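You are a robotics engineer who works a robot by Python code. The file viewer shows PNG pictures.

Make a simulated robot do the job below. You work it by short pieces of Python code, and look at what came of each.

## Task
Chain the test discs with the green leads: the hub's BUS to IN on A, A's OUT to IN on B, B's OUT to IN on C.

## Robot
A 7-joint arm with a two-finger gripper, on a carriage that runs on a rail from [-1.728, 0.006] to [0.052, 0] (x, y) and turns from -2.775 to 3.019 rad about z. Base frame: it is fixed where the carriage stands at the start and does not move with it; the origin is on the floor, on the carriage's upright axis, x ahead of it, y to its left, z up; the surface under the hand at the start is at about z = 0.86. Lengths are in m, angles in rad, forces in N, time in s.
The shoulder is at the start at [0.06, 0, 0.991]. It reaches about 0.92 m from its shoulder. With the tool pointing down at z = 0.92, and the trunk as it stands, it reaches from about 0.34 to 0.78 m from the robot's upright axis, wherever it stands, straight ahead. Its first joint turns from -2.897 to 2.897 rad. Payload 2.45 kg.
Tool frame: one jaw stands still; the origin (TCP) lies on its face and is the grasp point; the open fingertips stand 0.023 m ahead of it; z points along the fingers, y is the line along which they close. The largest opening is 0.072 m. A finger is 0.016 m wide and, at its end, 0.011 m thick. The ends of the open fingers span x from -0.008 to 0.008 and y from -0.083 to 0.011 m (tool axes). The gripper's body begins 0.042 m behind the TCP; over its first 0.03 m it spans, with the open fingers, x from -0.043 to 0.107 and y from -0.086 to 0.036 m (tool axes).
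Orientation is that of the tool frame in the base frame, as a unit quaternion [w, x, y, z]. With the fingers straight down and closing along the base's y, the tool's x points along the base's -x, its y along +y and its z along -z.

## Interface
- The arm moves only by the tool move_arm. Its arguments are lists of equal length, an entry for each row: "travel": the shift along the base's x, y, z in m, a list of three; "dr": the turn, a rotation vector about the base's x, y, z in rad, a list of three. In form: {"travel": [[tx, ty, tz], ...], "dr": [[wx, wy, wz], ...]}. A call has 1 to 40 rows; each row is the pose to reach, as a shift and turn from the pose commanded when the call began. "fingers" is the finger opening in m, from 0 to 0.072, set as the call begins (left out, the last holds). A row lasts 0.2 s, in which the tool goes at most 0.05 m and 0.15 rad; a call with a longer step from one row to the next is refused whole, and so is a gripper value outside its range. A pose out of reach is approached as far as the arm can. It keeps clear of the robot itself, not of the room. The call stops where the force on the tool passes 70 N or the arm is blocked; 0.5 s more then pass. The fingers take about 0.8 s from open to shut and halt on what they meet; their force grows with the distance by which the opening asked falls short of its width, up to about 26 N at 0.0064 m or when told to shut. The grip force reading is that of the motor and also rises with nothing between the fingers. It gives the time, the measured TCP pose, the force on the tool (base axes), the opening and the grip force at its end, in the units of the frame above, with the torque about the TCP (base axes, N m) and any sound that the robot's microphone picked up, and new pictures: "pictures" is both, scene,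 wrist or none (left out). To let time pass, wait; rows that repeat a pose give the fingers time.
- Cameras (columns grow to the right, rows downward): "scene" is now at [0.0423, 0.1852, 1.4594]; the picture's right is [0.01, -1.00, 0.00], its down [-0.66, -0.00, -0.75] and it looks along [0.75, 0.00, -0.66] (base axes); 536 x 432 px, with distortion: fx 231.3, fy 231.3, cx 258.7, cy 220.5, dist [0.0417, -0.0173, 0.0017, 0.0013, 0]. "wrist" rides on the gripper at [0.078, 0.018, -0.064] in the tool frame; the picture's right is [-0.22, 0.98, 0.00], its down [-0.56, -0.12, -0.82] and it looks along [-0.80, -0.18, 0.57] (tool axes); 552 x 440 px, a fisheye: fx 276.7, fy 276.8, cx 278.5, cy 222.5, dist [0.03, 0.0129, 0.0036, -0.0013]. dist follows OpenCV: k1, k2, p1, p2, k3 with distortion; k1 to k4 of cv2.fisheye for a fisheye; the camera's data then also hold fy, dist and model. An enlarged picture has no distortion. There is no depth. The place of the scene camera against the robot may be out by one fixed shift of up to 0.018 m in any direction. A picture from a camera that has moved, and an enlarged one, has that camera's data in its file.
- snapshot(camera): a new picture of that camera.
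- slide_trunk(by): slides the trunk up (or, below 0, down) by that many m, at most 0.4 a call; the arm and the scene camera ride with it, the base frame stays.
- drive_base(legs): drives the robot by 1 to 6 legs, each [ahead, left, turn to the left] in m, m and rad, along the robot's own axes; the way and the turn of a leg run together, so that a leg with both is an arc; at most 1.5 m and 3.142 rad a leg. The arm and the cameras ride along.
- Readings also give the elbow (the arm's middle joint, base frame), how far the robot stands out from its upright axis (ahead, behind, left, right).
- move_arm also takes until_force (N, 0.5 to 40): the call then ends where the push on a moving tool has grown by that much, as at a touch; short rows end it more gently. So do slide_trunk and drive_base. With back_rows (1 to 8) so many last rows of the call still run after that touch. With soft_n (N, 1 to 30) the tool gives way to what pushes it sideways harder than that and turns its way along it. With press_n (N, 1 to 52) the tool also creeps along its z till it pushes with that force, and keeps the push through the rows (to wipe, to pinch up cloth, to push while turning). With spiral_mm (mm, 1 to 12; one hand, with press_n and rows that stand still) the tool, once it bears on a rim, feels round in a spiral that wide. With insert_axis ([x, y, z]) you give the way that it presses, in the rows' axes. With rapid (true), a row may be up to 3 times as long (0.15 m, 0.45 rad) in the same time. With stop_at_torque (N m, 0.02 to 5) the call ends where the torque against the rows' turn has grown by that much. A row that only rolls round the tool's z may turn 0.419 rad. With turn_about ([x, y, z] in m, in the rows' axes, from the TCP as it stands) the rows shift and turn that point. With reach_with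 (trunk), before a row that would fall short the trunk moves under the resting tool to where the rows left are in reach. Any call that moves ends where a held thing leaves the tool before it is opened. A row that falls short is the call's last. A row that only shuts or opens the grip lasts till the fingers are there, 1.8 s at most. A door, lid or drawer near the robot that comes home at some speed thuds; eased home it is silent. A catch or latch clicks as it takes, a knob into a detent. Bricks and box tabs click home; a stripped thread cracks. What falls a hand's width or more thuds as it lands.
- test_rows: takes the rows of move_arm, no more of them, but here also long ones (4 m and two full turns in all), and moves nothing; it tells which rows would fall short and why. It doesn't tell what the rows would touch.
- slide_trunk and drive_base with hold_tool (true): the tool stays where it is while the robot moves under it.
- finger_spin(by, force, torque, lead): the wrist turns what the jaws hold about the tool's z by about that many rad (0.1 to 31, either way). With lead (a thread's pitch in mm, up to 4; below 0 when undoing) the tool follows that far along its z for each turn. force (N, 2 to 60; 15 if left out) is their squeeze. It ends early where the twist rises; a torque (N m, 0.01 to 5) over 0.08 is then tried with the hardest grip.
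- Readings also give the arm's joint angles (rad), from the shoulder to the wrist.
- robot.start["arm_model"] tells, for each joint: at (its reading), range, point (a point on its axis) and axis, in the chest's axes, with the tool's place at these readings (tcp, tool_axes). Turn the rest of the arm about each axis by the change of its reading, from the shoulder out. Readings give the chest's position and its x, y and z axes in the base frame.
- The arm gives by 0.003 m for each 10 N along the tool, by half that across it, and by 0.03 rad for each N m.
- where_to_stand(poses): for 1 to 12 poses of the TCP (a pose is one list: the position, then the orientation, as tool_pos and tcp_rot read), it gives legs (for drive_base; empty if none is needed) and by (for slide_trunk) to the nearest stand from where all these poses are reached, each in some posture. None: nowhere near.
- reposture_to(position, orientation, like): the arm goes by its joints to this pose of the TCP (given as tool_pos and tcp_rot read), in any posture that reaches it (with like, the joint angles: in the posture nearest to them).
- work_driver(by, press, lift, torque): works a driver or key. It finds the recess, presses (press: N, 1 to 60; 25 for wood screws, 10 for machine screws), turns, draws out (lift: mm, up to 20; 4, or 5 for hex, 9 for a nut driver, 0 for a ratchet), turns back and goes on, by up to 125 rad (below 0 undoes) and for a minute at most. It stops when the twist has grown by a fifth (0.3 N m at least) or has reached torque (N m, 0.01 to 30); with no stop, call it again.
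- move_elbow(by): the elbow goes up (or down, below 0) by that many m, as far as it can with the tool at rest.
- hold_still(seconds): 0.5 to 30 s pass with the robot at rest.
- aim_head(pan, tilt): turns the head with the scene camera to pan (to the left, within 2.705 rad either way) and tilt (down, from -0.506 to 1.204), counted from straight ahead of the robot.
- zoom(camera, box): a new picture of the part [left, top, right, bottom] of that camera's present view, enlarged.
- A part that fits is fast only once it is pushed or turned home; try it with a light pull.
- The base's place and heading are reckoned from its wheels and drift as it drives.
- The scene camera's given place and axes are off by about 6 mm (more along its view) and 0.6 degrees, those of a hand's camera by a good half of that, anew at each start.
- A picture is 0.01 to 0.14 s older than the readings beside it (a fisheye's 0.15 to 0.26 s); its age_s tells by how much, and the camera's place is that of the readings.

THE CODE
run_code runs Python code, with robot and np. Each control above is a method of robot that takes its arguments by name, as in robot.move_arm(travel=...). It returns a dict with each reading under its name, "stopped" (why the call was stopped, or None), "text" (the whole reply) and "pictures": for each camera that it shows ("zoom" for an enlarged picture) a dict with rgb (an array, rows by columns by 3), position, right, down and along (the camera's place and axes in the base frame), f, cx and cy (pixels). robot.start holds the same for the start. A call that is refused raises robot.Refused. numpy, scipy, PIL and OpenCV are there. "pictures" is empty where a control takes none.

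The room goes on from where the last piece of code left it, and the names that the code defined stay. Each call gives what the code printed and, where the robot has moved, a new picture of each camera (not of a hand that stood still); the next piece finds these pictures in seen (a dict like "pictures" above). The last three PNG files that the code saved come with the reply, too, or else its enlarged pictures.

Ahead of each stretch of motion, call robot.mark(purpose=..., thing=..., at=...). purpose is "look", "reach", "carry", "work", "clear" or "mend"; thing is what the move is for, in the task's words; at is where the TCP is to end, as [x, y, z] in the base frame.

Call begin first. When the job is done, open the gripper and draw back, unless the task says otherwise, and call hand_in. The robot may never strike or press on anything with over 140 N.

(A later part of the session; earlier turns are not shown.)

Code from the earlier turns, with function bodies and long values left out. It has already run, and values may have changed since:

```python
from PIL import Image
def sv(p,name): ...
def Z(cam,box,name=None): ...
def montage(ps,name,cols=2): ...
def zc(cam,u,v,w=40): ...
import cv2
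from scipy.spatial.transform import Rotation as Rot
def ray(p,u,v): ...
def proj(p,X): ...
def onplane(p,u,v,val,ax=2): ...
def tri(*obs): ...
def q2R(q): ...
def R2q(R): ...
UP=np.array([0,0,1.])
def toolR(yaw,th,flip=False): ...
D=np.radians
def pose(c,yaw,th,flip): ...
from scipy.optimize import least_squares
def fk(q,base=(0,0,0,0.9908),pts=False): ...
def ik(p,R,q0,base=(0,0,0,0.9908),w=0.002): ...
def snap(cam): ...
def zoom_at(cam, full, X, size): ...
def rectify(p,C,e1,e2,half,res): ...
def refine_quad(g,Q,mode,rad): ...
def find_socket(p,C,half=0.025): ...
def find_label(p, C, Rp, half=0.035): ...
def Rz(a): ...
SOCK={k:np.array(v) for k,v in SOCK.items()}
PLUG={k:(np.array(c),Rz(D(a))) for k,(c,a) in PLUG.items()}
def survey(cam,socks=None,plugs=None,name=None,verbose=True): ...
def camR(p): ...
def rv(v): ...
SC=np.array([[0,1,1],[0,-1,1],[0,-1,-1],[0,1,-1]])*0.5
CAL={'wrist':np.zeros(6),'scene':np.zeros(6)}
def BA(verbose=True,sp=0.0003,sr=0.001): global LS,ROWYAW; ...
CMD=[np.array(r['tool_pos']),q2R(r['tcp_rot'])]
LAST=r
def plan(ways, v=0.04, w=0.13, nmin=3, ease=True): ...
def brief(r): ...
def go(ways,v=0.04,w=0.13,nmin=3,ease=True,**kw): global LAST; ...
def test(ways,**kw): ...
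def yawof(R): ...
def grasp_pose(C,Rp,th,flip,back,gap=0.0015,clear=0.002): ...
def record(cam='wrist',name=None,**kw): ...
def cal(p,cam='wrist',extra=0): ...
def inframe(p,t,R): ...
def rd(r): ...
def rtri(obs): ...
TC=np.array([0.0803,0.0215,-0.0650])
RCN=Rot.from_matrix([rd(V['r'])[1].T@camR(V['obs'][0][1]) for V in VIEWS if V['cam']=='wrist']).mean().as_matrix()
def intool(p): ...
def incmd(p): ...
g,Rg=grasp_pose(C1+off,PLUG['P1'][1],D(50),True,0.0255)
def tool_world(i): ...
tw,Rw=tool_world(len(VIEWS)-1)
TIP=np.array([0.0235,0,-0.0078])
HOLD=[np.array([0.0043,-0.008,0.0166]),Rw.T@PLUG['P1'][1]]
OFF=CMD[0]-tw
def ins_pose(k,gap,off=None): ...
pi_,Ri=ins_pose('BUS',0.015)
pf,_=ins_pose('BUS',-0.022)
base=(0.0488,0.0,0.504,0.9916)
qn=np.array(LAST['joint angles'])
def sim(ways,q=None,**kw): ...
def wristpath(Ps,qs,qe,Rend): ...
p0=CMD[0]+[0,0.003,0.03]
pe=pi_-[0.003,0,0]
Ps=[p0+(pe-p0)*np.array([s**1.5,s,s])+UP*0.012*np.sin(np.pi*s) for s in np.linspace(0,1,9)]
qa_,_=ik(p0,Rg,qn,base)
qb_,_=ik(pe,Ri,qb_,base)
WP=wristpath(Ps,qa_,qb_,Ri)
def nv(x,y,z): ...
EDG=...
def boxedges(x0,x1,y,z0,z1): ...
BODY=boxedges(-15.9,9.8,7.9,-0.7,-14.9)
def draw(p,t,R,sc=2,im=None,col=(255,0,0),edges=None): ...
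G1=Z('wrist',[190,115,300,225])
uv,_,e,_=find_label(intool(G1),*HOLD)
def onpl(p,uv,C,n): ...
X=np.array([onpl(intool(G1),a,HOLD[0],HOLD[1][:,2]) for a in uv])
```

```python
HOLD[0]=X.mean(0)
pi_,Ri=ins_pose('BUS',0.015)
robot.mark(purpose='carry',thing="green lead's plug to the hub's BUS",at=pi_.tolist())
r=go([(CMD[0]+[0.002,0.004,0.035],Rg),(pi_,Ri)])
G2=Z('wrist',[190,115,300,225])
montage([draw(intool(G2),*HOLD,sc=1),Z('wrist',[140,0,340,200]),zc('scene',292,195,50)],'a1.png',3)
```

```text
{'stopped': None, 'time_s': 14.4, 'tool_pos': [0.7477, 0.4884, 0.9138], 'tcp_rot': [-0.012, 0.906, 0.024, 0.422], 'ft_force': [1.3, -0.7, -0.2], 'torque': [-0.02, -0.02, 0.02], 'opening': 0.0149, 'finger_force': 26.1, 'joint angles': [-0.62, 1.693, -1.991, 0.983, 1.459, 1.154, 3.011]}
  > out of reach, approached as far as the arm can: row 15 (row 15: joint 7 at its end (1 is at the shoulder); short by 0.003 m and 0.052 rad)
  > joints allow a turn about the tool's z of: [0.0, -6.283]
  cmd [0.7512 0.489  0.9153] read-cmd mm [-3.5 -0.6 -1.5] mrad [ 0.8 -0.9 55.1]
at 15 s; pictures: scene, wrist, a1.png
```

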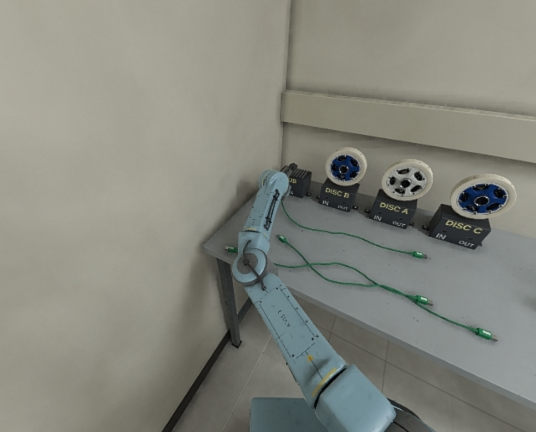

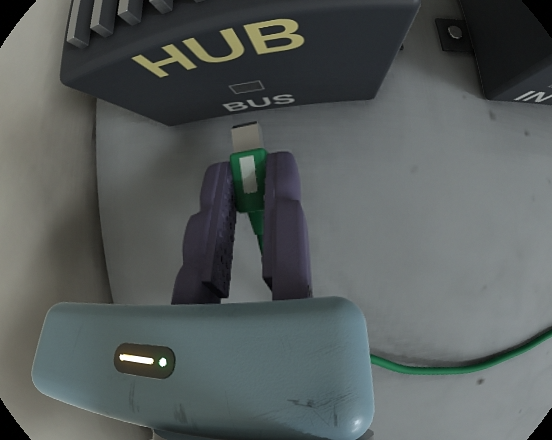

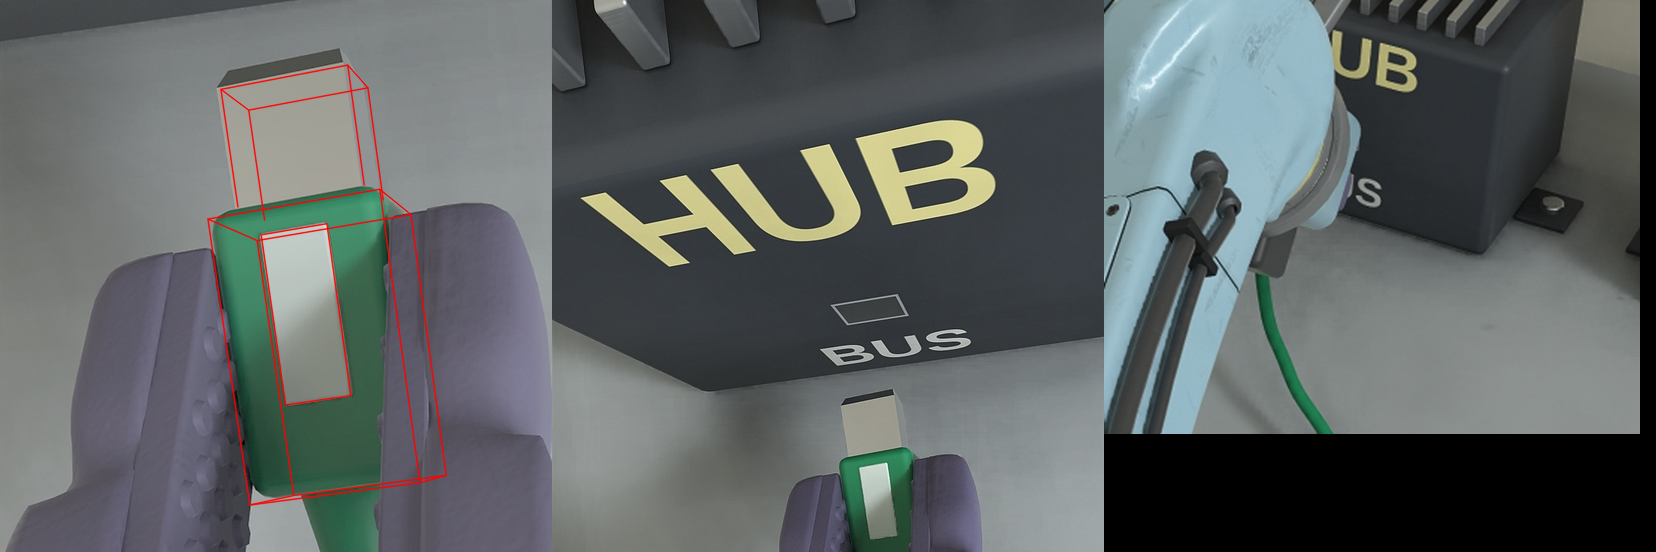

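```python
print(LAST['text'])
qn=np.array(LAST['joint angles'])
HP={'tip':HOLD[0]+HOLD[1]@TIP,'cam':np.array([0.107,0.02,-0.05]),'b1':np.array([-0.03,-0.086,-0.042]),'b2':np.array([-0.043,0.036,-0.042]),'b3':np.array([0.03,-0.086,-0.042]),'b4':np.array([-0.08,0,-0.1])}
def jpath(q0,q1,n=11):
    for s in np.linspace(0,1,n):
        q=q0+s*(q1-q0); p_,R_=fk(q,base); X=np.array([p_+R_@v for v in HP.values()])
        print(round(s,2),p_.round(3),'z',R_[:,2].round(2),'tip',X[0].round(3),'max x,y',X[:,:2].max(0).round(3),'min z',X[:,2].min().round(3),'elb',fk(q,base,True)[3].round(2))
for dP in ([0,0,0],[-0.02,0,0.01]):
    qb_,e=ik(pi_+dP,Ri,np.array([-0.23,1.09,0,0.94,2.32,-0.76,1.63]),base); print(qb_,e); jpath(qn,qb_)
```

```text
time_s: 14.4
tool_pos: [0.7477, 0.4884, 0.9138]
tcp_rot: [-0.012, 0.906, 0.024, 0.422]
ft_force: [1.3, -0.7, -0.2]
torque: [-0.02, -0.02, 0.02]
opening: 0.0149
finger_force: 26.1
joint angles: [-0.62, 1.693, -1.991, 0.983, 1.459, 1.154, 3.011]
elbow: [0.3087, 0.3775, 0.9588]
out of reach, approached as far as the arm can: row 15 (row 15: joint 7 at its end (1 is at the shoulder); short by 0.003 m and 0.052 rad)
joints allow a turn about the tool's z of: [0.0, -6.283]
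trunk travel left (down, up): [-0.474, 0.116]
robot x, y, heading: [0.0486, -0.0016, 0.507]
stands out: [0.879, 1.796, 1.072, 0.219]
chest position: [0.0488, 0.0006, 0.9913]
chest axes: [[0.8757, 0.4828, 0.0], [-0.4828, 0.8757, 0.0], [0.0, 0.0, 1.0]]
head pan, tilt: [0.005, 0.716]
[-0.2252  1.1036  0.0102  0.9216  2.3298 -0.7656  1.6197] 1.9900866725521945e-06
0.0 [0.747 0.49  0.915] z [ 0.76  0.05 -0.64] tip [0.785 0.499 0.9  ] max x,y [0.785 0.575] min z 0.9 elb [0.31 0.38 0.96]
0.1 [0.777 0.473 0.901] z [ 0.77  0.14 -0.63] tip [0.815 0.487 0.887] max x,y [0.815 0.554] min z 0.887 elb [0.32 0.37 0.97]
0.2 [0.801 0.461 0.888] z [ 0.78  0.21 -0.59] tip [0.838 0.477 0.877] max x,y [0.838 0.538] min z 0.875 elb [0.34 0.36 0.99]
0.3 [0.818 0.452 0.879] z [ 0.81  0.25 -0.53] tip [0.855 0.47  0.87 ] max x,y [0.855 0.526] min z 0.861 elb [0.35 0.35 1.01]
0.4 [0.828 0.446 0.872] z [ 0.84  0.26 -0.48] tip [0.866 0.464 0.866] max x,y [0.866 0.519] min z 0.85 elb [0.36 0.34 1.02]
0.5 [0.832 0.443 0.868] z [ 0.87  0.23 -0.44] tip [0.871 0.459 0.864] max x,y [0.871 0.519] min z 0.841 elb [0.37 0.33 1.04]
0.6 [0.83  0.444 0.868] z [ 0.89  0.18 -0.42] tip [0.87  0.458 0.864] max x,y [0.87  0.523] min z 0.838 elb [0.38 0.32 1.06]
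0.7 [0.821 0.449 0.871] z [ 0.89  0.12 -0.44] tip [0.861 0.46  0.866] max x,y [0.861 0.531] min z 0.843 elb [0.38 0.31 1.08]
0.8 [0.804 0.458 0.879] z [ 0.87  0.06 -0.49] tip [0.845 0.467 0.872] max x,y [0.845 0.543] min z 0.858 elb [0.38 0.3  1.1 ]
0.9 [0.781 0.472 0.893] z [ 0.83  0.02 -0.56] tip [0.821 0.479 0.882] max x,y [0.821 0.558] min z 0.879 elb [0.38 0.29 1.12]
1.0 [0.751 0.489 0.915] z [ 0.76 -0.   -0.64] tip [0.79  0.497 0.9  ] max x,y [0.79  0.575] min z 0.9 elb [0.38 0.28 1.14]
[-0.2578  1.0422 -0.0197  1.0257  2.3046 -0.7435  1.677 ] 6.656107496260277e-06
0.0 [0.747 0.49  0.915] z [ 0.76  0.05 -0.64] tip [0.785 0.499 0.9  ] max x,y [0.785 0.575] min z 0.9 elb [0.31 0.38 0.96]
0.1 [0.777 0.471 0.907] z [ 0.77  0.13 -0.62] tip [0.815 0.485 0.893] max x,y [0.815 0.552] min z 0.893 elb [0.32 0.37 0.98]
0.2 [0.801 0.456 0.899] z [ 0.79  0.2  -0.58] tip [0.838 0.472 0.888] max x,y [0.838 0.533] min z 0.885 elb [0.34 0.36 1.  ]
0.3 [0.817 0.445 0.892] z [ 0.82  0.24 -0.52] tip [0.855 0.462 0.884] max x,y [0.855 0.519] min z 0.873 elb [0.35 0.35 1.01]
0.4 [0.827 0.437 0.887] z [ 0.85  0.24 -0.47] tip [0.866 0.453 0.881] max x,y [0.866 0.512] min z 0.864 elb [0.36 0.34 1.03]
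0.5 [0.83  0.433 0.883] z [ 0.87  0.21 -0.44] tip [0.869 0.448 0.878] max x,y [0.869 0.51 ] min z 0.856 elb [0.36 0.34 1.05]
0.6 [0.825 0.434 0.881] z [ 0.89  0.16 -0.43] tip [0.865 0.447 0.877] max x,y [0.865 0.515] min z 0.853 elb [0.37 0.33 1.07]
0.7 [0.813 0.44  0.883] z [ 0.89  0.1  -0.45] tip [0.854 0.45  0.878] max x,y [0.854 0.524] min z 0.857 elb [0.37 0.32 1.09]
0.8 [0.793 0.452 0.89 ] z [ 0.87  0.05 -0.5 ] tip [0.834 0.46  0.883] max x,y [0.834 0.538] min z 0.87 elb [0.37 0.31 1.12]
0.9 [0.766 0.469 0.903] z [ 0.83  0.01 -0.56] tip [0.806 0.476 0.892] max x,y [0.806 0.556] min z 0.889 elb [0.37 0.3  1.14]
1.0 [0.731 0.489 0.925] z [ 0.76 -0.   -0.64] tip [0.77  0.497 0.91 ] max x,y [0.77  0.575] min z 0.91 elb [0.37 0.28 1.16]
at 15 s; pictures: none, as the robot has not moved
```

```python
Rm=toolR(D(45),D(50),True); pm=np.array([0.715,0.468,0.93])
robot.mark(purpose='mend',thing="green lead's plug to the hub's BUS",at=pm.tolist())
r=go([(pm,Rm)])
print(r['elbow'])
qn=np.array(LAST['joint angles'])
qb_,e=ik(pi_+[-0.005,0,0.002],Ri,np.array([-0.23,1.09,0,0.94,2.32,-0.76,1.63]),base); print(qb_,e); jpath(qn,qb_)
```

```text
{'stopped': None, 'time_s': 16.6, 'tool_pos': [0.71, 0.4672, 0.9292], 'tcp_rot': [-0.173, 0.826, 0.372, 0.388], 'ft_force': [0.4, 0.9, 0.1], 'torque': [0.02, 0.01, 0.01], 'opening': 0.0149, 'finger_force': 26.2, 'joint angles': [-0.66, 1.578, -1.744, 1.361, 1.927, 1.529, 1.607]}
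  > joints allow a turn about the tool's z of: [1.396, -4.887]
  cmd [0.715 0.468 0.93 ] read-cmd mm [-5.  -0.8 -0.8] mrad [ 1.2 -5.1 59.6]
[0.2973, 0.3873, 0.9926]
[-0.2335  1.0882  0.0016  0.9495  2.3225 -0.7584  1.6356] 5.307781869466874e-07
0.0 [0.711 0.467 0.932] z [ 0.51  0.57 -0.64] tip [0.731 0.501 0.917] max x,y [0.745 0.515] min z 0.917 elb [0.3  0.39 1.  ]
0.1 [0.741 0.449 0.901] z [ 0.57  0.54 -0.62] tip [0.765 0.481 0.887] max x,y [0.773 0.501] min z 0.887 elb [0.31 0.38 1.01]
0.2 [0.764 0.437 0.873] z [ 0.63  0.5  -0.6 ] tip [0.79  0.468 0.86 ] max x,y [0.793 0.495] min z 0.86 elb [0.33 0.37 1.02]
0.3 [0.778 0.432 0.85 ] z [ 0.68  0.45 -0.58] tip [0.807 0.46  0.838] max x,y [0.807 0.494] min z 0.838 elb [0.34 0.36 1.04]
0.4 [0.787 0.433 0.834] z [ 0.73  0.39 -0.56] tip [0.819 0.458 0.823] max x,y [0.819 0.5  ] min z 0.823 elb [0.35 0.35 1.05]
0.5 [0.79  0.438 0.826] z [ 0.77  0.33 -0.55] tip [0.824 0.461 0.815] max x,y [0.824 0.51 ] min z 0.814 elb [0.36 0.34 1.06]
0.6 [0.789 0.447 0.826] z [ 0.79  0.26 -0.55] tip [0.825 0.467 0.816] max x,y [0.825 0.523] min z 0.814 elb [0.37 0.33 1.08]
0.7 [0.784 0.458 0.836] z [ 0.81  0.19 -0.56] tip [0.821 0.475 0.825] max x,y [0.821 0.538] min z 0.824 elb [0.37 0.32 1.09]
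0.8 [0.774 0.47  0.854] z [ 0.81  0.12 -0.58] tip [0.813 0.483 0.842] max x,y [0.813 0.552] min z 0.842 elb [0.38 0.31 1.11]
0.9 [0.762 0.481 0.882] z [ 0.79  0.06 -0.61] tip [0.8   0.491 0.868] max x,y [0.8   0.565] min z 0.868 elb [0.38 0.29 1.13]
1.0 [0.746 0.489 0.917] z [ 0.76 -0.   -0.64] tip [0.785 0.497 0.902] max x,y [0.785 0.575] min z 0.902 elb [0.38 0.28 1.15]
at 17 s; pictures: scene, wrist
```

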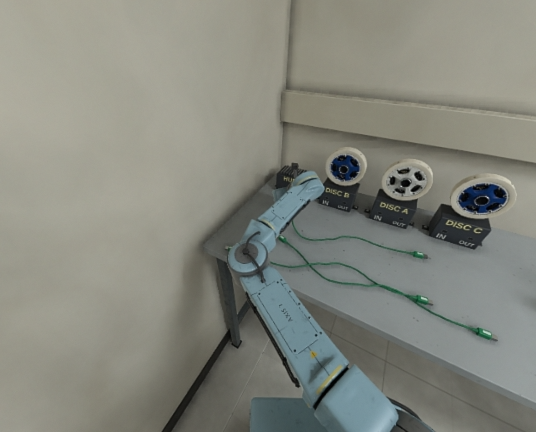

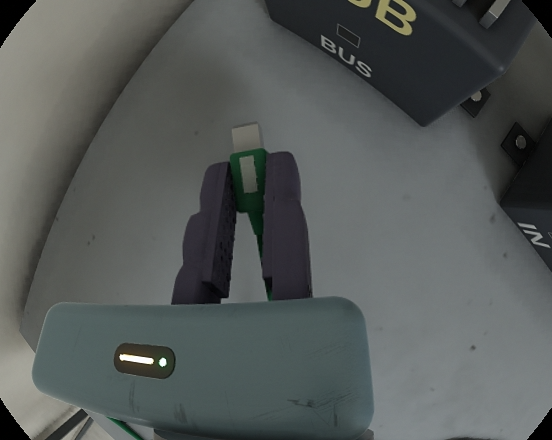

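```python
CMD[:]=list(rd(LAST))
robot.mark(purpose='mend',thing="green lead's plug to the hub's BUS",at=CMD[0].tolist())
r=robot.move_elbow(by=0.215); LAST=r; brief(r); print(r['elbow'])
qn=np.array(LAST['joint angles'])
qb_,e=ik(pi_+[-0.005,0,0.002],Ri,np.array([-0.23,1.09,0,0.94,2.32,-0.76,1.63]),base); print(qb_,e); jpath(qn,qb_)
```

```text
{'stopped': None, 'time_s': 19.4, 'tool_pos': [0.7118, 0.4671, 0.9295], 'tcp_rot': [-0.173, 0.827, 0.372, 0.385], 'ft_force': [-0.1, 0.2, 0.2], 'torque': [-0.01, -0.02, 0.0], 'opening': 0.0149, 'finger_force': 26.4, 'joint angles': [-0.323, 0.932, -0.461, 1.354, 1.525, 0.534, 1.436]}
[0.3484, 0.2703, 1.2063]
[-0.2335  1.0882  0.0016  0.9495  2.3225 -0.7584  1.6356] 5.307781869466874e-07
0.0 [0.712 0.468 0.931] z [ 0.51  0.57 -0.64] tip [0.732 0.501 0.916] max x,y [0.747 0.515] min z 0.916 elb [0.35 0.27 1.21]
0.1 [0.723 0.478 0.933] z [ 0.58  0.54 -0.61] tip [0.746 0.51  0.919] max x,y [0.754 0.53 ] min z 0.919 elb [0.35 0.27 1.2 ]
0.2 [0.733 0.486 0.934] z [ 0.64  0.5  -0.58] tip [0.759 0.517 0.922] max x,y [0.76  0.543] min z 0.922 elb [0.36 0.28 1.19]
0.3 [0.742 0.492 0.935] z [ 0.69  0.46 -0.56] tip [0.77  0.52  0.924] max x,y [0.77  0.553] min z 0.924 elb [0.36 0.28 1.19]
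0.4 [0.748 0.496 0.935] z [ 0.73  0.4  -0.55] tip [0.779 0.522 0.925] max x,y [0.779 0.562] min z 0.923 elb [0.36 0.28 1.18]
0.5 [0.753 0.498 0.935] z [ 0.77  0.34 -0.54] tip [0.787 0.521 0.924] max x,y [0.787 0.569] min z 0.922 elb [0.37 0.28 1.18]
0.6 [0.756 0.498 0.933] z [ 0.79  0.28 -0.55] tip [0.791 0.519 0.923] max x,y [0.791 0.573] min z 0.921 elb [0.37 0.28 1.17]
0.7 [0.757 0.497 0.93 ] z [ 0.8   0.21 -0.56] tip [0.794 0.514 0.919] max x,y [0.794 0.576] min z 0.918 elb [0.37 0.28 1.16]
0.8 [0.755 0.495 0.927] z [ 0.8   0.14 -0.58] tip [0.793 0.509 0.915] max x,y [0.793 0.577] min z 0.915 elb [0.37 0.28 1.16]
0.9 [0.752 0.492 0.922] z [ 0.79  0.07 -0.61] tip [0.79  0.503 0.909] max x,y [0.79  0.577] min z 0.909 elb [0.38 0.28 1.15]
1.0 [0.746 0.489 0.917] z [ 0.76 -0.   -0.64] tip [0.785 0.497 0.902] max x,y [0.785 0.575] min z 0.902 elb [0.38 0.28 1.15]
at 19 s; pictures: scene, wrist
```

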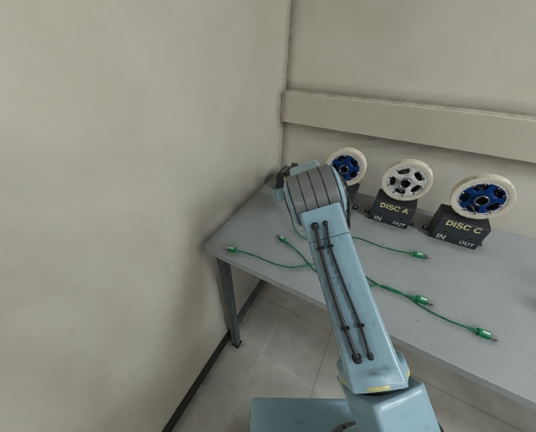

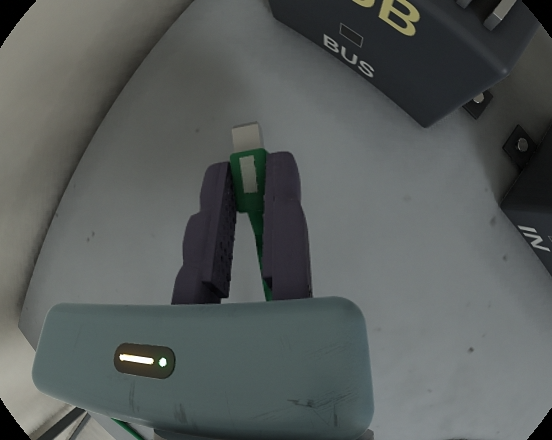

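```python
o=record(plugs=[])
tp=pi_+[-0.016,0,0.002]
qb_,e=ik(tp,Ri,np.array([-0.23,1.09,0.1,0.94,2.32,-0.76,1.63]),base); print(qb_,e); jpath(qn,qb_,6)
def repost(p,R,like):
    global LAST
    r=robot.reposture_to(position=[float(a) for a in p],orientation=R2q(R),like=[float(a) for a in like]); LAST=r; CMD[:]=[np.array(p,float),R]; brief(r)
    print('  read-cmd mm',((r['tool_pos']-CMD[0])*1000).round(1),'mrad',(Rot.from_matrix(q2R(r['tcp_rot'])@CMD[1].T).as_rotvec()*1000).round(1)); return r
robot.mark(purpose='carry',thing="green lead's plug to the hub's BUS",at=tp.tolist())
r=repost(tp,Ri,qb_)
test([(pf,Ri)])
```

```text
wrist BUS 0.88 0.05 [0.8032 0.5028 0.889 ] size [0.0146 0.0107 0.0146 0.0107]
[-0.2363  1.0616  0.0203  1.009   2.2641 -0.7575  1.6973] 8.714247029371181e-06
0.0 [0.712 0.468 0.931] z [ 0.51  0.57 -0.64] tip [0.732 0.501 0.916] max x,y [0.747 0.515] min z 0.916 elb [0.35 0.27 1.21]
0.2 [0.73  0.485 0.933] z [ 0.63  0.5  -0.59] tip [0.756 0.515 0.92 ] max x,y [0.759 0.542] min z 0.92 elb [0.35 0.27 1.2 ]
0.4 [0.743 0.494 0.933] z [ 0.72  0.4  -0.56] tip [0.774 0.52  0.921] max x,y [0.774 0.561] min z 0.921 elb [0.36 0.28 1.19]
0.6 [0.748 0.497 0.93 ] z [ 0.78  0.28 -0.56] tip [0.783 0.517 0.919] max x,y [0.783 0.572] min z 0.918 elb [0.37 0.28 1.18]
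0.8 [0.746 0.494 0.925] z [ 0.8   0.14 -0.59] tip [0.783 0.509 0.913] max x,y [0.783 0.576] min z 0.913 elb [0.37 0.28 1.17]
1.0 [0.735 0.489 0.917] z [ 0.76 -0.   -0.64] tip [0.774 0.497 0.902] max x,y [0.774 0.575] min z 0.902 elb [0.38 0.28 1.16]
Traceback (most recent call last):
  File "code24", line 10, in <module>
    r=repost(tp,Ri,qb_)
  File "code24", line 7, in repost
    r=robot.reposture_to(position=[float(a) for a in p],orientation=R2q(R),like=[float(a) for a in like]); LAST=r; CMD[:]=[np.array(p,float),R]; brief(r)
Refused: it found no way there; nothing moved
at 19 s; pictures: scene, wrist, 164_zoom.png
```

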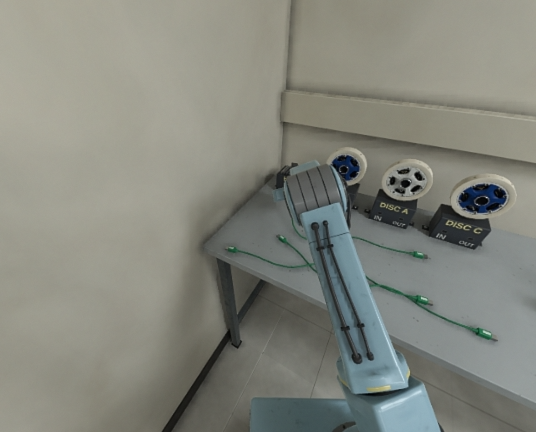

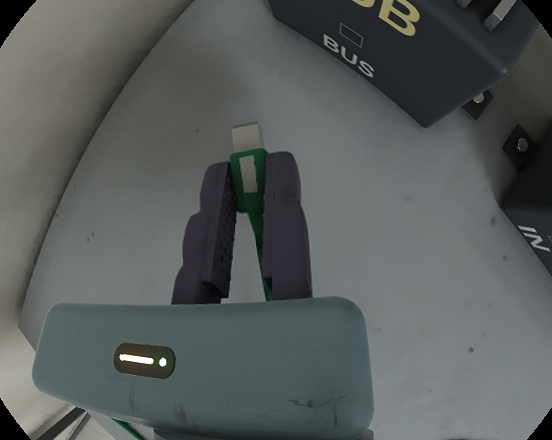

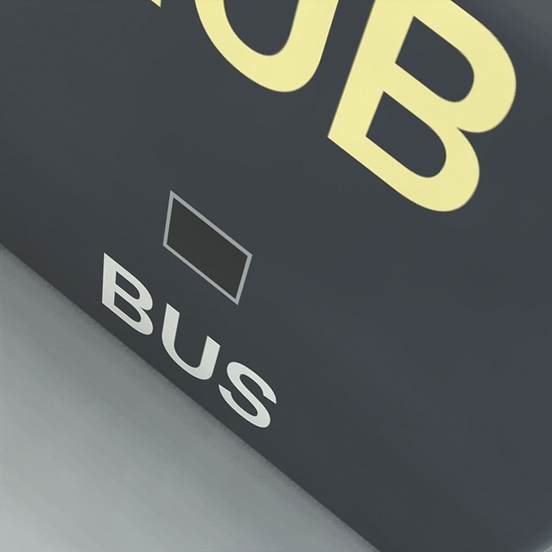

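```python
CMD[:]=[np.array([0.711,0.4672,0.9295]),q2R(LAST['tcp_rot'])]
def probe(ways,roll=0.9,**kw):
    rows=plan(ways,**kw); n=len(rows['travel']); p_,R_=ways[-1]
    rows['travel'].append(rows['travel'][-1]); rows['dr'].append(Rot.from_matrix(R_@Rz(roll)@CMD[1].T).as_rotvec().tolist())
    t=robot.test_rows(**rows); return n,t
tp=pi_+[-0.003,0,0.0]
n,t=probe([(tp,Ri)]); print(n,{k:v for k,v in t.items() if k!='pictures'})
for th in (35,40,45,50,55,60,65,70):
    n,t=probe([((CMD[0]+tp)/2+[-0.005,0,0.005],toolR(D(26),D(th),True)),(tp,Ri)]); print(th,n,t['text'][:200])
sim([(tp,Ri)])
```

```text
8 {'stopped': None, 'text': 'would fall short: row 8, 9 (row 8: joint 7 at its end (1 is at the shoulder); short by 0.003 m and 0.052 rad; another posture of the arm reaches the last pose; with reach_with the robot looks for a place from which the rows are in reach)', 'would fall short': 'row 8, 9 (row 8: joint 7 at its end (1 is at the shoulder); short by 0.003 m and 0.052 rad; another posture of the arm reaches the last pose; with reach_with the robot looks for a place from which the rows are in reach)'}
35 9 would fall short: row 9, 10 (row 9: joint 7 at its end (1 is at the shoulder); short by 0.004 m and 0.052 rad; another posture of the arm reaches the last pose; with reach_with the robot looks for a p
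40 9 would fall short: row 9, 10 (row 9: joint 7 at its end (1 is at the shoulder); short by 0.004 m and 0.052 rad; another posture of the arm reaches the last pose; with reach_with the robot looks for a p
45 8 would fall short: row 8, 9 (row 8: joint 7 at its end (1 is at the shoulder); short by 0.003 m and 0.052 rad; another posture of the arm reaches the last pose; with reach_with the robot looks for a pl
50 8 would fall short: row 8, 9 (row 8: joint 7 at its end (1 is at the shoulder); short by 0.003 m and 0.052 rad; another posture of the arm reaches the last pose; with reach_with the robot looks for a pl
55 8 every row is in reach
60 9 every row is in reach
65 9 every row is in reach
70 10 every row is in reach
[0.714 0.469 0.928] [-0.35  0.94 -0.48  1.35  1.55  0.47  1.51] step 0.08 0.0 [0.34 0.28 1.2 ]
[0.719 0.472 0.926] [-0.4   0.97 -0.53  1.33  1.54  0.38  1.7 ] step 0.19 0.0 [0.34 0.29 1.19]
[0.725 0.475 0.924] [-0.47  1.01 -0.64  1.3   1.44  0.34  1.99] step 0.28 0.0 [0.32 0.31 1.18]
[0.73  0.478 0.922] [-0.56  1.1  -0.83  1.25  1.31  0.38  2.33] step 0.34 0.0001 [0.31 0.34 1.15]
[0.735 0.481 0.92 ] [-0.63  1.21 -1.03  1.18  1.18  0.47  2.65] step 0.33 0.0 [0.3  0.36 1.12]
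[0.741 0.485 0.918] [-0.66  1.31 -1.21  1.1   1.06  0.59  2.94] step 0.29 0.0 [0.29 0.38 1.08]
[0.746 0.488 0.916] [-0.63  1.68 -1.95  1.    1.44  1.13  3.  ] step 0.74 0.0006 [0.3  0.38 0.96]
[0.748 0.489 0.915] [-0.58  1.78 -2.2   1.    1.57  1.31  3.  ] step 0.25 0.0098 [0.32 0.37 0.93]
at 19 s; pictures: scene, wrist
```

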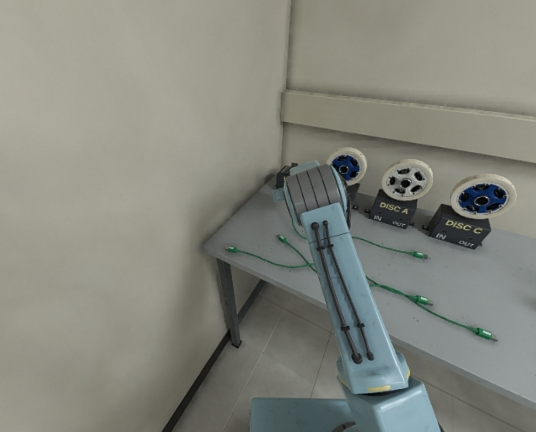

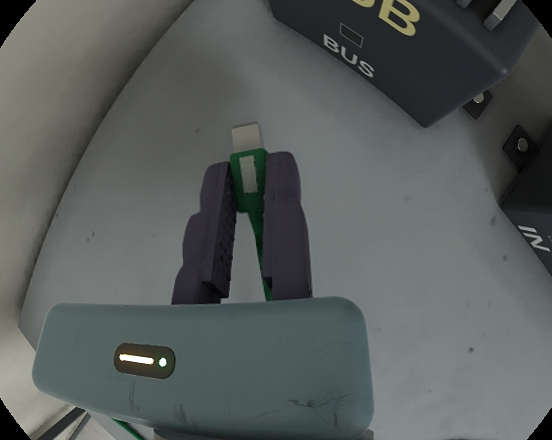

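```python
for th in (53,55,56,57,58,60,62,65):
    ways=[((CMD[0]+tp)/2+[-0.005,0,0.005],toolR(D(26),D(th),True)),(tp,Ri)]
    n,t=probe(ways,roll=2.2); print(th,n,t['text'][:130])
for th in (56,58):
    sim([((CMD[0]+tp)/2+[-0.005,0,0.005],toolR(D(26),D(th),True)),(tp,Ri)])
```

```text
53 8 would fall short: row 9 (row 9: joint 5, 7 at its end (1 is at the shoulder); short by 0.002 m and 0.471 rad; another posture of t
55 8 would fall short: row 9 (row 9: joint 5, 7 at its end (1 is at the shoulder); short by 0.002 m and 0.471 rad; another posture of t
56 8 would fall short: row 9 (row 9: joint 5, 7 at its end (1 is at the shoulder); short by 0.002 m and 0.471 rad; another posture of t
57 8 would fall short: row 9 (row 9: joint 5, 7 at its end (1 is at the shoulder); short by 0.002 m and 0.471 rad; another posture of t
58 8 would fall short: row 9 (row 9: joint 5, 7 at its end (1 is at the shoulder); short by 0.002 m and 0.471 rad; another posture of t
60 9 would fall short: row 10 (row 10: joint 5, 7 at its end (1 is at the shoulder); short by 0.002 m and 0.471 rad; another posture of
62 9 would fall short: row 10 (row 10: joint 5, 7 at its end (1 is at the shoulder); short by 0.002 m and 0.471 rad; another posture of
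65 9 would fall short: row 10 (row 10: joint 5, 7 at its end (1 is at the shoulder); short by 0.002 m and 0.471 rad; another posture of
[0.713 0.469 0.929] [-0.35  0.94 -0.47  1.37  1.62  0.46  1.44] step 0.1 0.0 [0.34 0.28 1.2 ]
[0.717 0.473 0.929] [-0.4   0.95 -0.52  1.37  1.79  0.36  1.45] step 0.16 0.0 [0.33 0.29 1.2 ]
[0.721 0.476 0.928] [-0.46  0.99 -0.59  1.36  1.94  0.27  1.5 ] step 0.15 0.0 [0.32 0.31 1.19]
[0.726 0.479 0.927] [-0.46  1.   -0.54  1.32  1.99  0.1   1.6 ] step 0.17 0.0 [0.32 0.31 1.18]
[0.732 0.482 0.925] [-0.35  0.98 -0.31  1.24  2.14 -0.19  1.53] step 0.29 0.0 [0.34 0.29 1.19]
[0.738 0.485 0.921] [-0.32  1.02 -0.22  1.14  2.29 -0.4   1.52] step 0.21 0.0 [0.36 0.29 1.17]
[0.745 0.488 0.917] [-0.3   1.07 -0.16  1.01  2.42 -0.6   1.53] step 0.2 0.0 [0.37 0.29 1.15]
[0.748 0.489 0.915] [-0.29  1.1  -0.15  0.94  2.48 -0.7   1.55] step 0.09 0.0 [0.37 0.3  1.14]
[0.713 0.469 0.929] [-0.35  0.94 -0.47  1.37  1.65  0.47  1.41] step 0.12 0.0 [0.34 0.28 1.2 ]
[0.717 0.473 0.929] [-0.42  0.96 -0.55  1.38  1.87  0.38  1.39] step 0.22 0.0 [0.33 0.3  1.2 ]
[0.721 0.476 0.928] [-0.5   1.01 -0.66  1.37  2.06  0.32  1.4 ] step 0.19 0.0 [0.31 0.32 1.18]
[0.726 0.479 0.927] [-0.52  1.03 -0.67  1.34  2.14  0.18  1.49] step 0.14 0.0 [0.31 0.33 1.17]
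[0.732 0.482 0.925] [-0.42  1.   -0.44  1.25  2.24 -0.11  1.48] step 0.29 0.0 [0.33 0.31 1.18]
[0.738 0.485 0.921] [-0.36  1.03 -0.32  1.15  2.38 -0.35  1.47] step 0.24 0.0 [0.35 0.3  1.17]
[0.745 0.488 0.917] [-0.33  1.08 -0.25  1.01  2.51 -0.57  1.48] step 0.22 0.0 [0.36 0.3  1.15]
[0.748 0.489 0.915] [-0.32  1.1  -0.23  0.94  2.57 -0.67  1.49] step 0.1 0.0 [0.36 0.3  1.14]
at 19 s; pictures: scene, wrist
```

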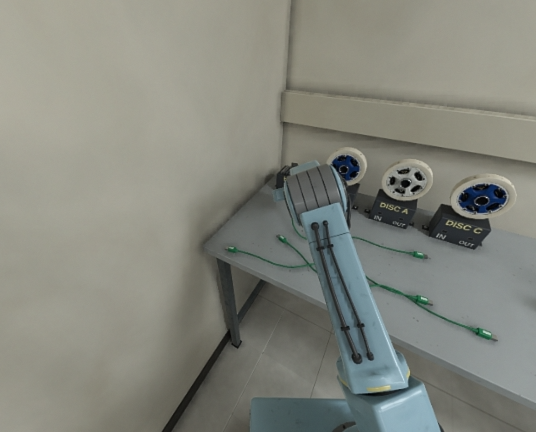

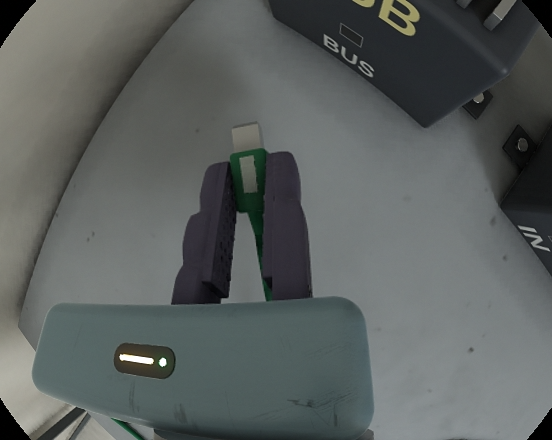

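```python
robot.mark(purpose='carry',thing="green lead's plug to the hub's BUS",at=tp.tolist())
r=go([((CMD[0]+tp)/2+[-0.005,0,0.005],toolR(D(26),D(57),True)),(tp,Ri)])
test([(pf,Ri)])
_survey=survey
def survey(cam,socks=None,plugs=None,name=None,verbose=True,half=0.018):
    full=cal(snap(cam),cam); out=[];ims=[]
    for k in (SOCK if socks is None else socks):
        p=zoom_at(cam,full,SOCK[k],0.045)
        if p is None: continue
        q=cal(p,cam); uv,sc,e,im=find_socket(q,SOCK[k],half)
        if uv is not None and sc>0.6 and e<1.0:
            out.append((k,p,uv)); X=np.array([onplane(q,*a,SOCK[k][0],0) for a in uv]); ims.append(cv2.resize(im,(350,350),interpolation=cv2.INTER_AREA))
            if verbose: print(cam,k,round(sc,2),round(e,2),X.mean(0),'size',np.linalg.norm(X-np.roll(X,-1,0),axis=1))
    for k in (PLUG if plugs is None else plugs):
        C,Rp=PLUG[k]; p=zoom_at(cam,full,C,0.07)
        if p is None: continue
        q=cal(p,cam); uv,sc,e,im=find_label(q,C,Rp)
        if uv is not None and e<1.0:
            out.append((k,p,uv)); X=np.array([onplane(q,*a,C[2]) for a in uv]); d=X[1]+X[2]-X[0]-X[3]; ims.append(cv2.resize(im,(350,350),interpolation=cv2.INTER_AREA))
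            if verbose: print(cam,k,int(sc),round(e,2),X.mean(0),'yaw',round(np.degrees(np.arctan2(d[1],d[0])),1),'size',np.linalg.norm(X-np.roll(X,-1,0),axis=1))
    if name and ims: montage(ims,name,min(5,len(ims)))
    return out
o=record(plugs=[],name='a2.png')
Q=BA(True,0.0014,0.002); RC=RCN@rv(CAL['wrist'][3:])
G2=Z('wrist',[190,115,300,225])
montage([draw(intool(G2),*HOLD,sc=1),Z('wrist',[140,0,340,200]),zc('scene',292,195,50)],'a1.png',3)
```

```text
{'stopped': None, 'time_s': 21.4, 'tool_pos': [0.7479, 0.4901, 0.9157], 'tcp_rot': [0.002, 0.906, -0.001, 0.423], 'ft_force': [0.1, -0.5, -0.7], 'torque': [-0.01, 0.01, 0.05], 'opening': 0.0149, 'finger_force': 25.9, 'joint angles': [-0.283, 1.101, -0.122, 0.934, 2.45, -0.712, 1.564]}
  > joints allow a turn about the tool's z of: [1.571, -4.712]
  cmd [0.7482 0.489  0.9153] read-cmd mm [-0.3  1.1  0.4] mrad [-3.5 -2.7 -2.1]
3 rows: every row is in reach
0 scene [ 0.6  1.  -1.4 -0.1  0.1  0.1] [('BUS', 0.13), ('B_IN', 0.07), ('B_OUT', 0.1), ('A_IN', 0.15), ('A_OUT', 0.04), ('C_IN', 0.02), ('C_OUT', 0.05), ('P1', 0.03), ('P2', 0.06), ('P3', 0.0), ('P4', 0.04), ('P5', 0.06), ('P6', 0.08)]
1 wrist [ 0.2 -0.1  1.4 -1.   0.1  0.8] [('BUS', 0.02), ('B_IN', 0.01), ('B_OUT', 0.0), ('A_IN', 0.02), ('A_OUT', 0.04), ('C_OUT', 0.02), ('P1', 0.01), ('P2', 0.03), ('P4', 0.05), ('P6', 0.03)]
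2 scene [-0.6 -0.9  1.4  0.3 -0.4 -0. ] [('BUS', 0.09), ('B_IN', 0.03), ('B_OUT', 0.14), ('A_IN', 0.07), ('A_OUT', 0.09), ('C_IN', 0.04), ('C_OUT', 0.04), ('P1', 0.11), ('P2', 0.06), ('P3', 0.05), ('P4', 0.04), ('P5', 0.01)]
3 wrist [ 0.1 -0.3 -0.8  0.9  1.3 -2.4] [('BUS', 0.04), ('B_OUT', 0.02), ('A_IN', 0.05), ('A_OUT', 0.03), ('C_IN', 0.01), ('C_OUT', 0.01), ('P1', 0.01), ('P2', 0.01), ('P3', 0.03), ('P4', 0.04), ('P5', 0.03), ('P6', 0.04)]
4 wrist [-0.   1.4 -0.7 -0.1 -0.1  0.4] [('BUS', 0.01), ('B_IN', 0.0), ('P5', 0.01)]
5 wrist [-0.2 -0.8 -0.2  0.6 -0.9  0.7] [('BUS', 0.01), ('B_IN', 0.01), ('P1', 0.01)]
6 wrist [ 0.4 -0.3  0.   0.1  0.1  0.1] [('BUS', 0.0)]
wrist [ 0.0041 -0.0007 -0.0027  0.004   0.0043 -0.0036] +- [0.0013 0.0018 0.0028 0.0013 0.0019 0.0021]
scene [-0.0052  0.008   0.0025  0.0037 -0.0087  0.0028] +- [0.0021 0.002  0.0038 0.0017 0.0024 0.0022]
ep [-0.0012 -0.0013  0.0007] +- [0.0013 0.0014 0.0018]
row [ 0.801  -0.0045  0.8998] +- [0.0015 0.0026 0.003 ]
ss [0.0137 0.0099] +- [0.0001 0.0001]
ls [0.0151 0.0063] +- [0.0001 0.0001]
pz [0.8745] +- [0.003]
A_IN [0.8016 0.132  0.8998] [0.0001 0.0015 0.0001] 
A_OUT [0.8014 0.0619 0.8998] [0.0001 0.0016 0.0001] 
BUS [0.8033 0.4974 0.8998] [0.0002 0.0015 0.0001] 
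B_IN [0.8025 0.3323 0.8998] [0.0001 0.0014 0.0001] 
B_OUT [0.8022 0.2622 0.8998] [0.0001 0.0014 0.0001] 
C_IN [ 0.8007 -0.0683  0.8998] [0.0002 0.0018 0.0001] 
C_OUT [ 0.8004 -0.1384  0.8998] [0.0002 0.002  0.0001] 
P1 [0.6836 0.4599 0.8745] [0.0013 0.0014 0.0001 0.0074] 90.5
P2 [ 0.6868 -0.1198  0.8745] [0.0016 0.0019 0.0001 0.0101] -89.5
P3 [0.5335 0.404  0.8745] [0.0012 0.0014 0.0001 0.0098] 70.8
P4 [ 0.5072 -0.0263  0.8746] [0.0015 0.0017 0.0001 0.0079] -82.3
P5 [0.4054 0.5315 0.8744] [0.0014 0.0016 0.0001 0.0089] 102.9
P6 [ 0.4797 -0.1557  0.8745] [0.0017 0.002  0.0001 0.0086] -88.4
at 21 s; pictures: scene, wrist, a1.png
```

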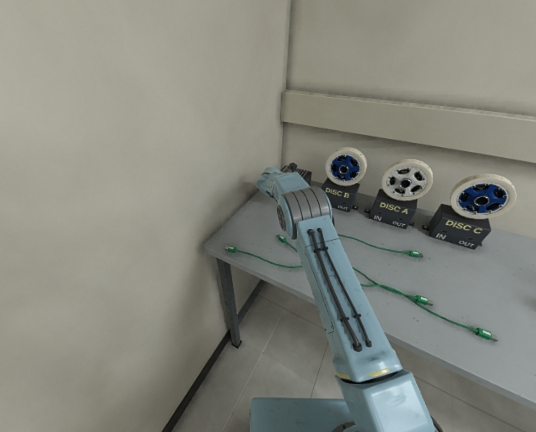

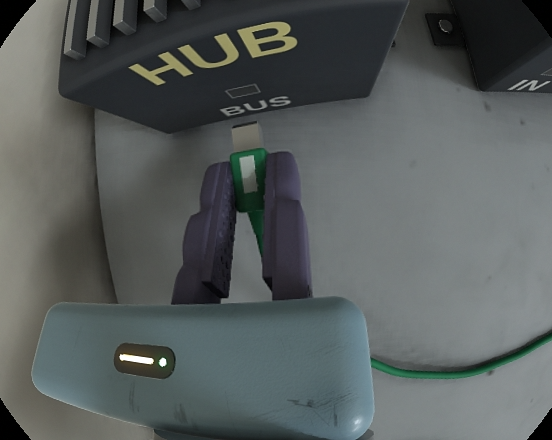

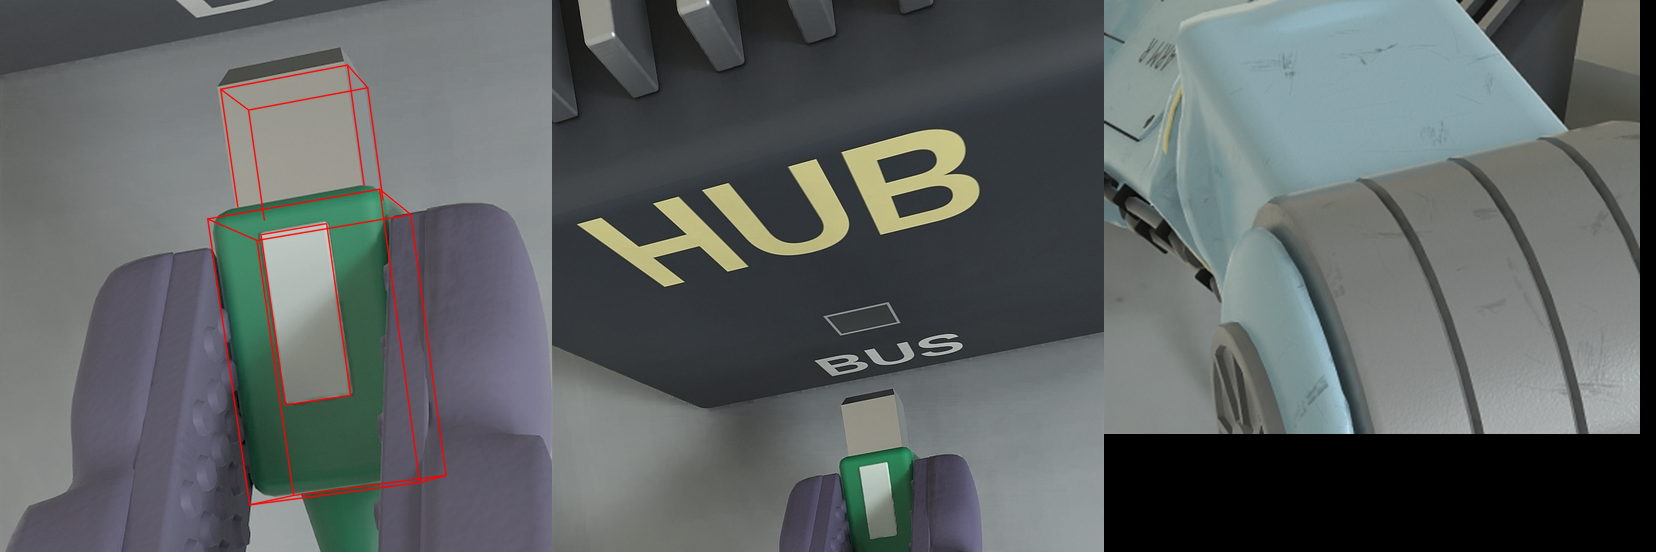

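```python
SS_=Q['ss'].copy()
def tool_R():
    # measured tool orientation: mean of the reading and of the command
    return Rot.from_matrix([q2R(LAST['tcp_rot']),CMD[1]]).mean(weights=[2,1]).as_matrix()
def cmdcam(p,Rt):
    q=dict(p); q['position']=CMD[0]+Rt@TC; q['right'],q['down'],q['along']=(Rt@RC).T; return q
def sock_rel(k,size=0.04,half=0.012,name=None):
    Rt=tool_R(); full=cmdcam(snap('wrist'),Rt); C=SOCK[k]+OFF
    p=zoom_at('wrist',full,C,size)
    if p is None: return None
    p=cmdcam(p,Rt)
    uv,sc,e,im=find_socket(p,C,half)
    if name: Image.fromarray(cv2.resize(im,None,fx=2,fy=2)).save(name)
    if uv is None: return None
    M=(SC*[0,*SS_])@Rz(ROWYAW).T
    s=least_squares(lambda x:(proj(p,x+M)-uv).ravel(),C,x_scale=1e-3)
    print(k,'score',round(sc,2),round(e,2),'px res',np.abs(s.fun).max().round(2),'at',s.x,'off mm',((s.x-SOCK[k])*1000).round(2))
    return s.x
Cs=sock_rel('BUS',name='a1.png',half=0.016); Cs2=sock_rel('BUS',0.03,half=0.016)
Rt=tool_R(); tip=CMD[0]+Rt@(HOLD[0]+HOLD[1]@TIP); print('socket - tip mm',((Cs-tip)*1000).round(2),((Cs2-tip)*1000).round(2),'plug axes',Rt@HOLD[1])
```

```text
BUS score 0.66 0.03 px res 0.47 at [0.8037 0.4963 0.8994] off mm [ 0.44 -1.11 -0.4 ]
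BUS score 0.66 0.03 px res 0.67 at [0.8037 0.4963 0.8994] off mm [ 0.4  -1.14 -0.36]
socket - tip mm [16.87 -0.15 -0.72] [16.83 -0.17 -0.68] plug axes [[ 1.      0.0063 -0.0018]
 [-0.0063  1.      0.0023]
 [ 0.0018 -0.0023  1.    ]]
at 21 s; pictures: a1.png
```

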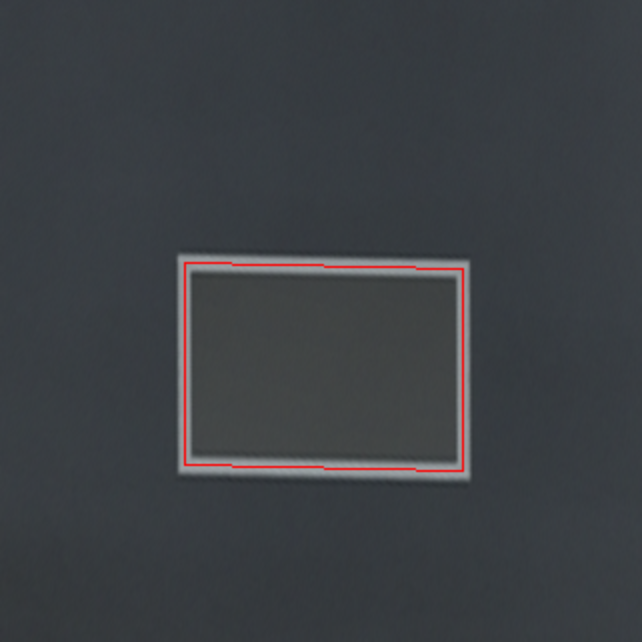

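```python
ax=Rz(ROWYAW)[:,0]
p_al=CMD[0]+np.array([0.01685,-0.0003,-0.0005])   # tip at the mouth
robot.mark(purpose='work',thing="green lead's plug into the hub's BUS",at=(p_al+ax*0.0137).tolist())
def rows_to(Ps,**kw):
    global LAST
    r=robot.move_arm(travel=[(p-CMD[0]).tolist() for p in Ps],dr=[[0,0,0]]*len(Ps),**kw); LAST=r
    CMD[0]=np.array(r['tool_pos']) if r['stopped'] else np.array(Ps[-1]); brief(r); return r
r=rows_to([p_al+ax*s*1e-3 for s in (-12,-7.5,-4,-1.5,0.5,2.5,4.5,6.5,8.5,10.5,12,13.5,15,16.5,18)],until_force=14)
print('depth by reading',(np.array(r['tool_pos'])-p_al)*1000)
G2=Z('wrist',[190,105,300,215])
montage([draw(intool(G2),*HOLD,sc=1),G2,zc('scene',292,195,50)],'a1.png',3)
```

```text
{'stopped': "stopped in row 14: the force on the tool changed by as much as was asked; the commanded pose now lies on the row's line, as far along as the tool got", 'time_s': 24.7, 'tool_pos': [0.7762, 0.4897, 0.9159], 'tcp_rot': [0.001, 0.907, 0.001, 0.421], 'ft_force': [1.3, 1.9, 0.0], 'torque': [0.04, 0.0, 0.06], 'opening': 0.0149, 'finger_force': 25.8, 'joint angles': [-0.204, 1.178, 0.007, 0.754, 2.447, -0.81, 1.485]}
  > joints allow a turn about the tool's z of: [1.571, -4.712]
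  > stopped in row 14: the force on the tool changed by as much as was asked; the commanded pose now lies on the row's line, as far along as the tool got
depth by reading [11.1336  1.0005  1.1307]
at 25 s; pictures: scene, wrist, a1.png
```

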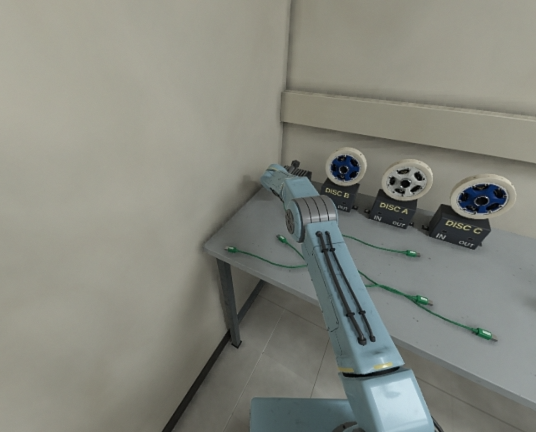

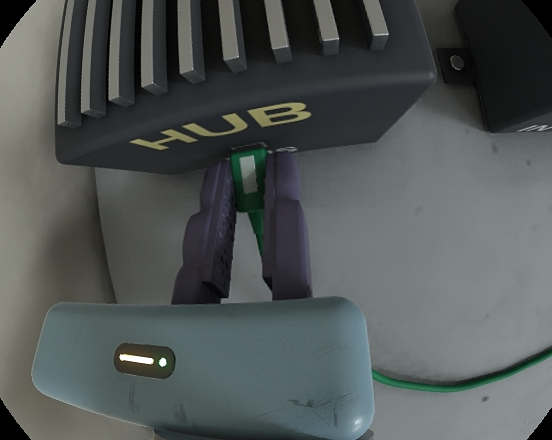

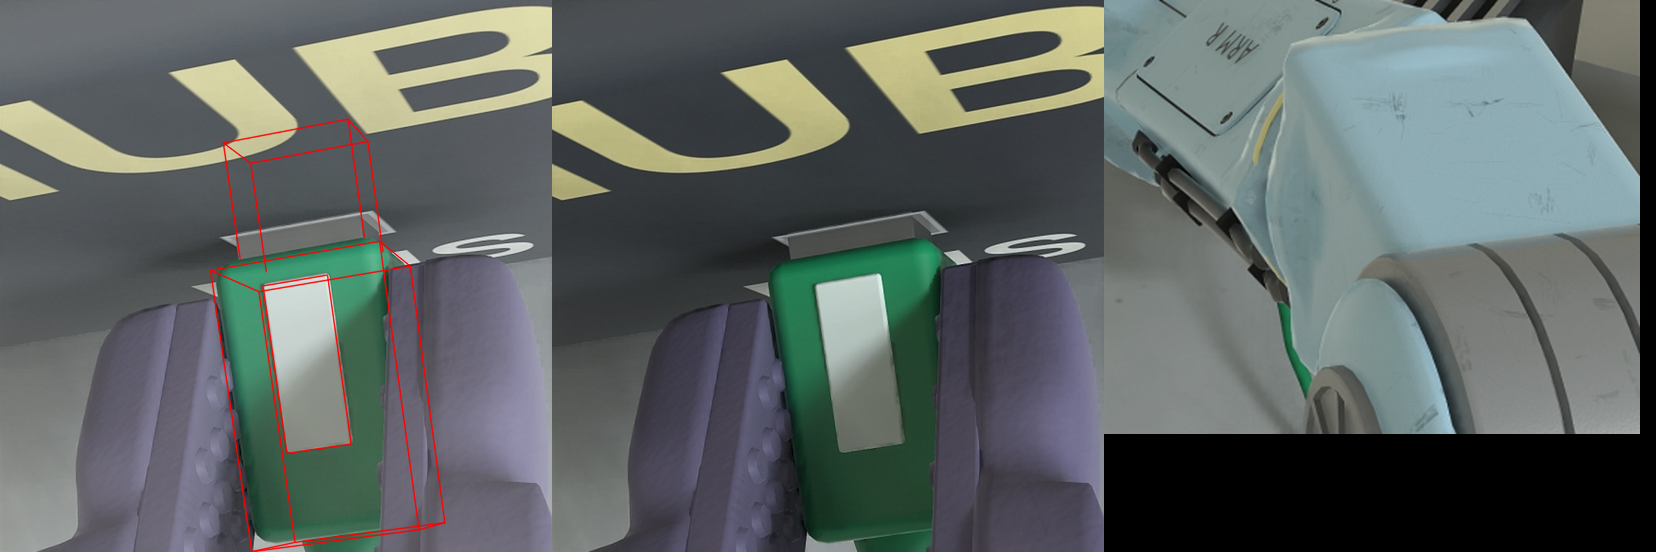

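```python
def topview(p,z=-0.0038):
    im,back=rectify(intool(p),HOLD[0]+HOLD[1]@np.array([0.008,0,z]),HOLD[1][:,0],-HOLD[1][:,1],0.0125,5e-5)
    im=(255*(im/255.)**0.7).astype(np.uint8)
    for m in range(-4,21): cv2.line(im,(250+(m-8)*20,0),(250+(m-8)*20,20 if m%5==0 else 8),(255,255,0),1)
    return im
robot.mark(purpose='work',thing="green lead's plug into the hub's BUS",at=(p_al+ax*0.0137).tolist())
c0=CMD[0].copy()
r=rows_to([c0+ax*s*1e-3 for s in (2,4,5.5,7,8,9,10,11)],until_force=28)
G3=Z('wrist',[190,105,300,215])
montage([topview(G2),topview(G3),G3],'a1.png',3)
```

```text
{'stopped': None, 'time_s': 26.4, 'tool_pos': [0.7792, 0.4903, 0.9159], 'tcp_rot': [0.003, 0.909, -0.002, 0.417], 'ft_force': [-19.0, -4.8, -1.8], 'torque': [-0.09, 0.3, -0.01], 'opening': 0.0149, 'finger_force': 25.9, 'joint angles': [-0.195, 1.203, 0.031, 0.698, 2.471, -0.848, 1.461]}
  > joints allow a turn about the tool's z of: [1.745, -4.538]
  > heard: snap
at 26 s; pictures: scene, wrist, a1.png
```

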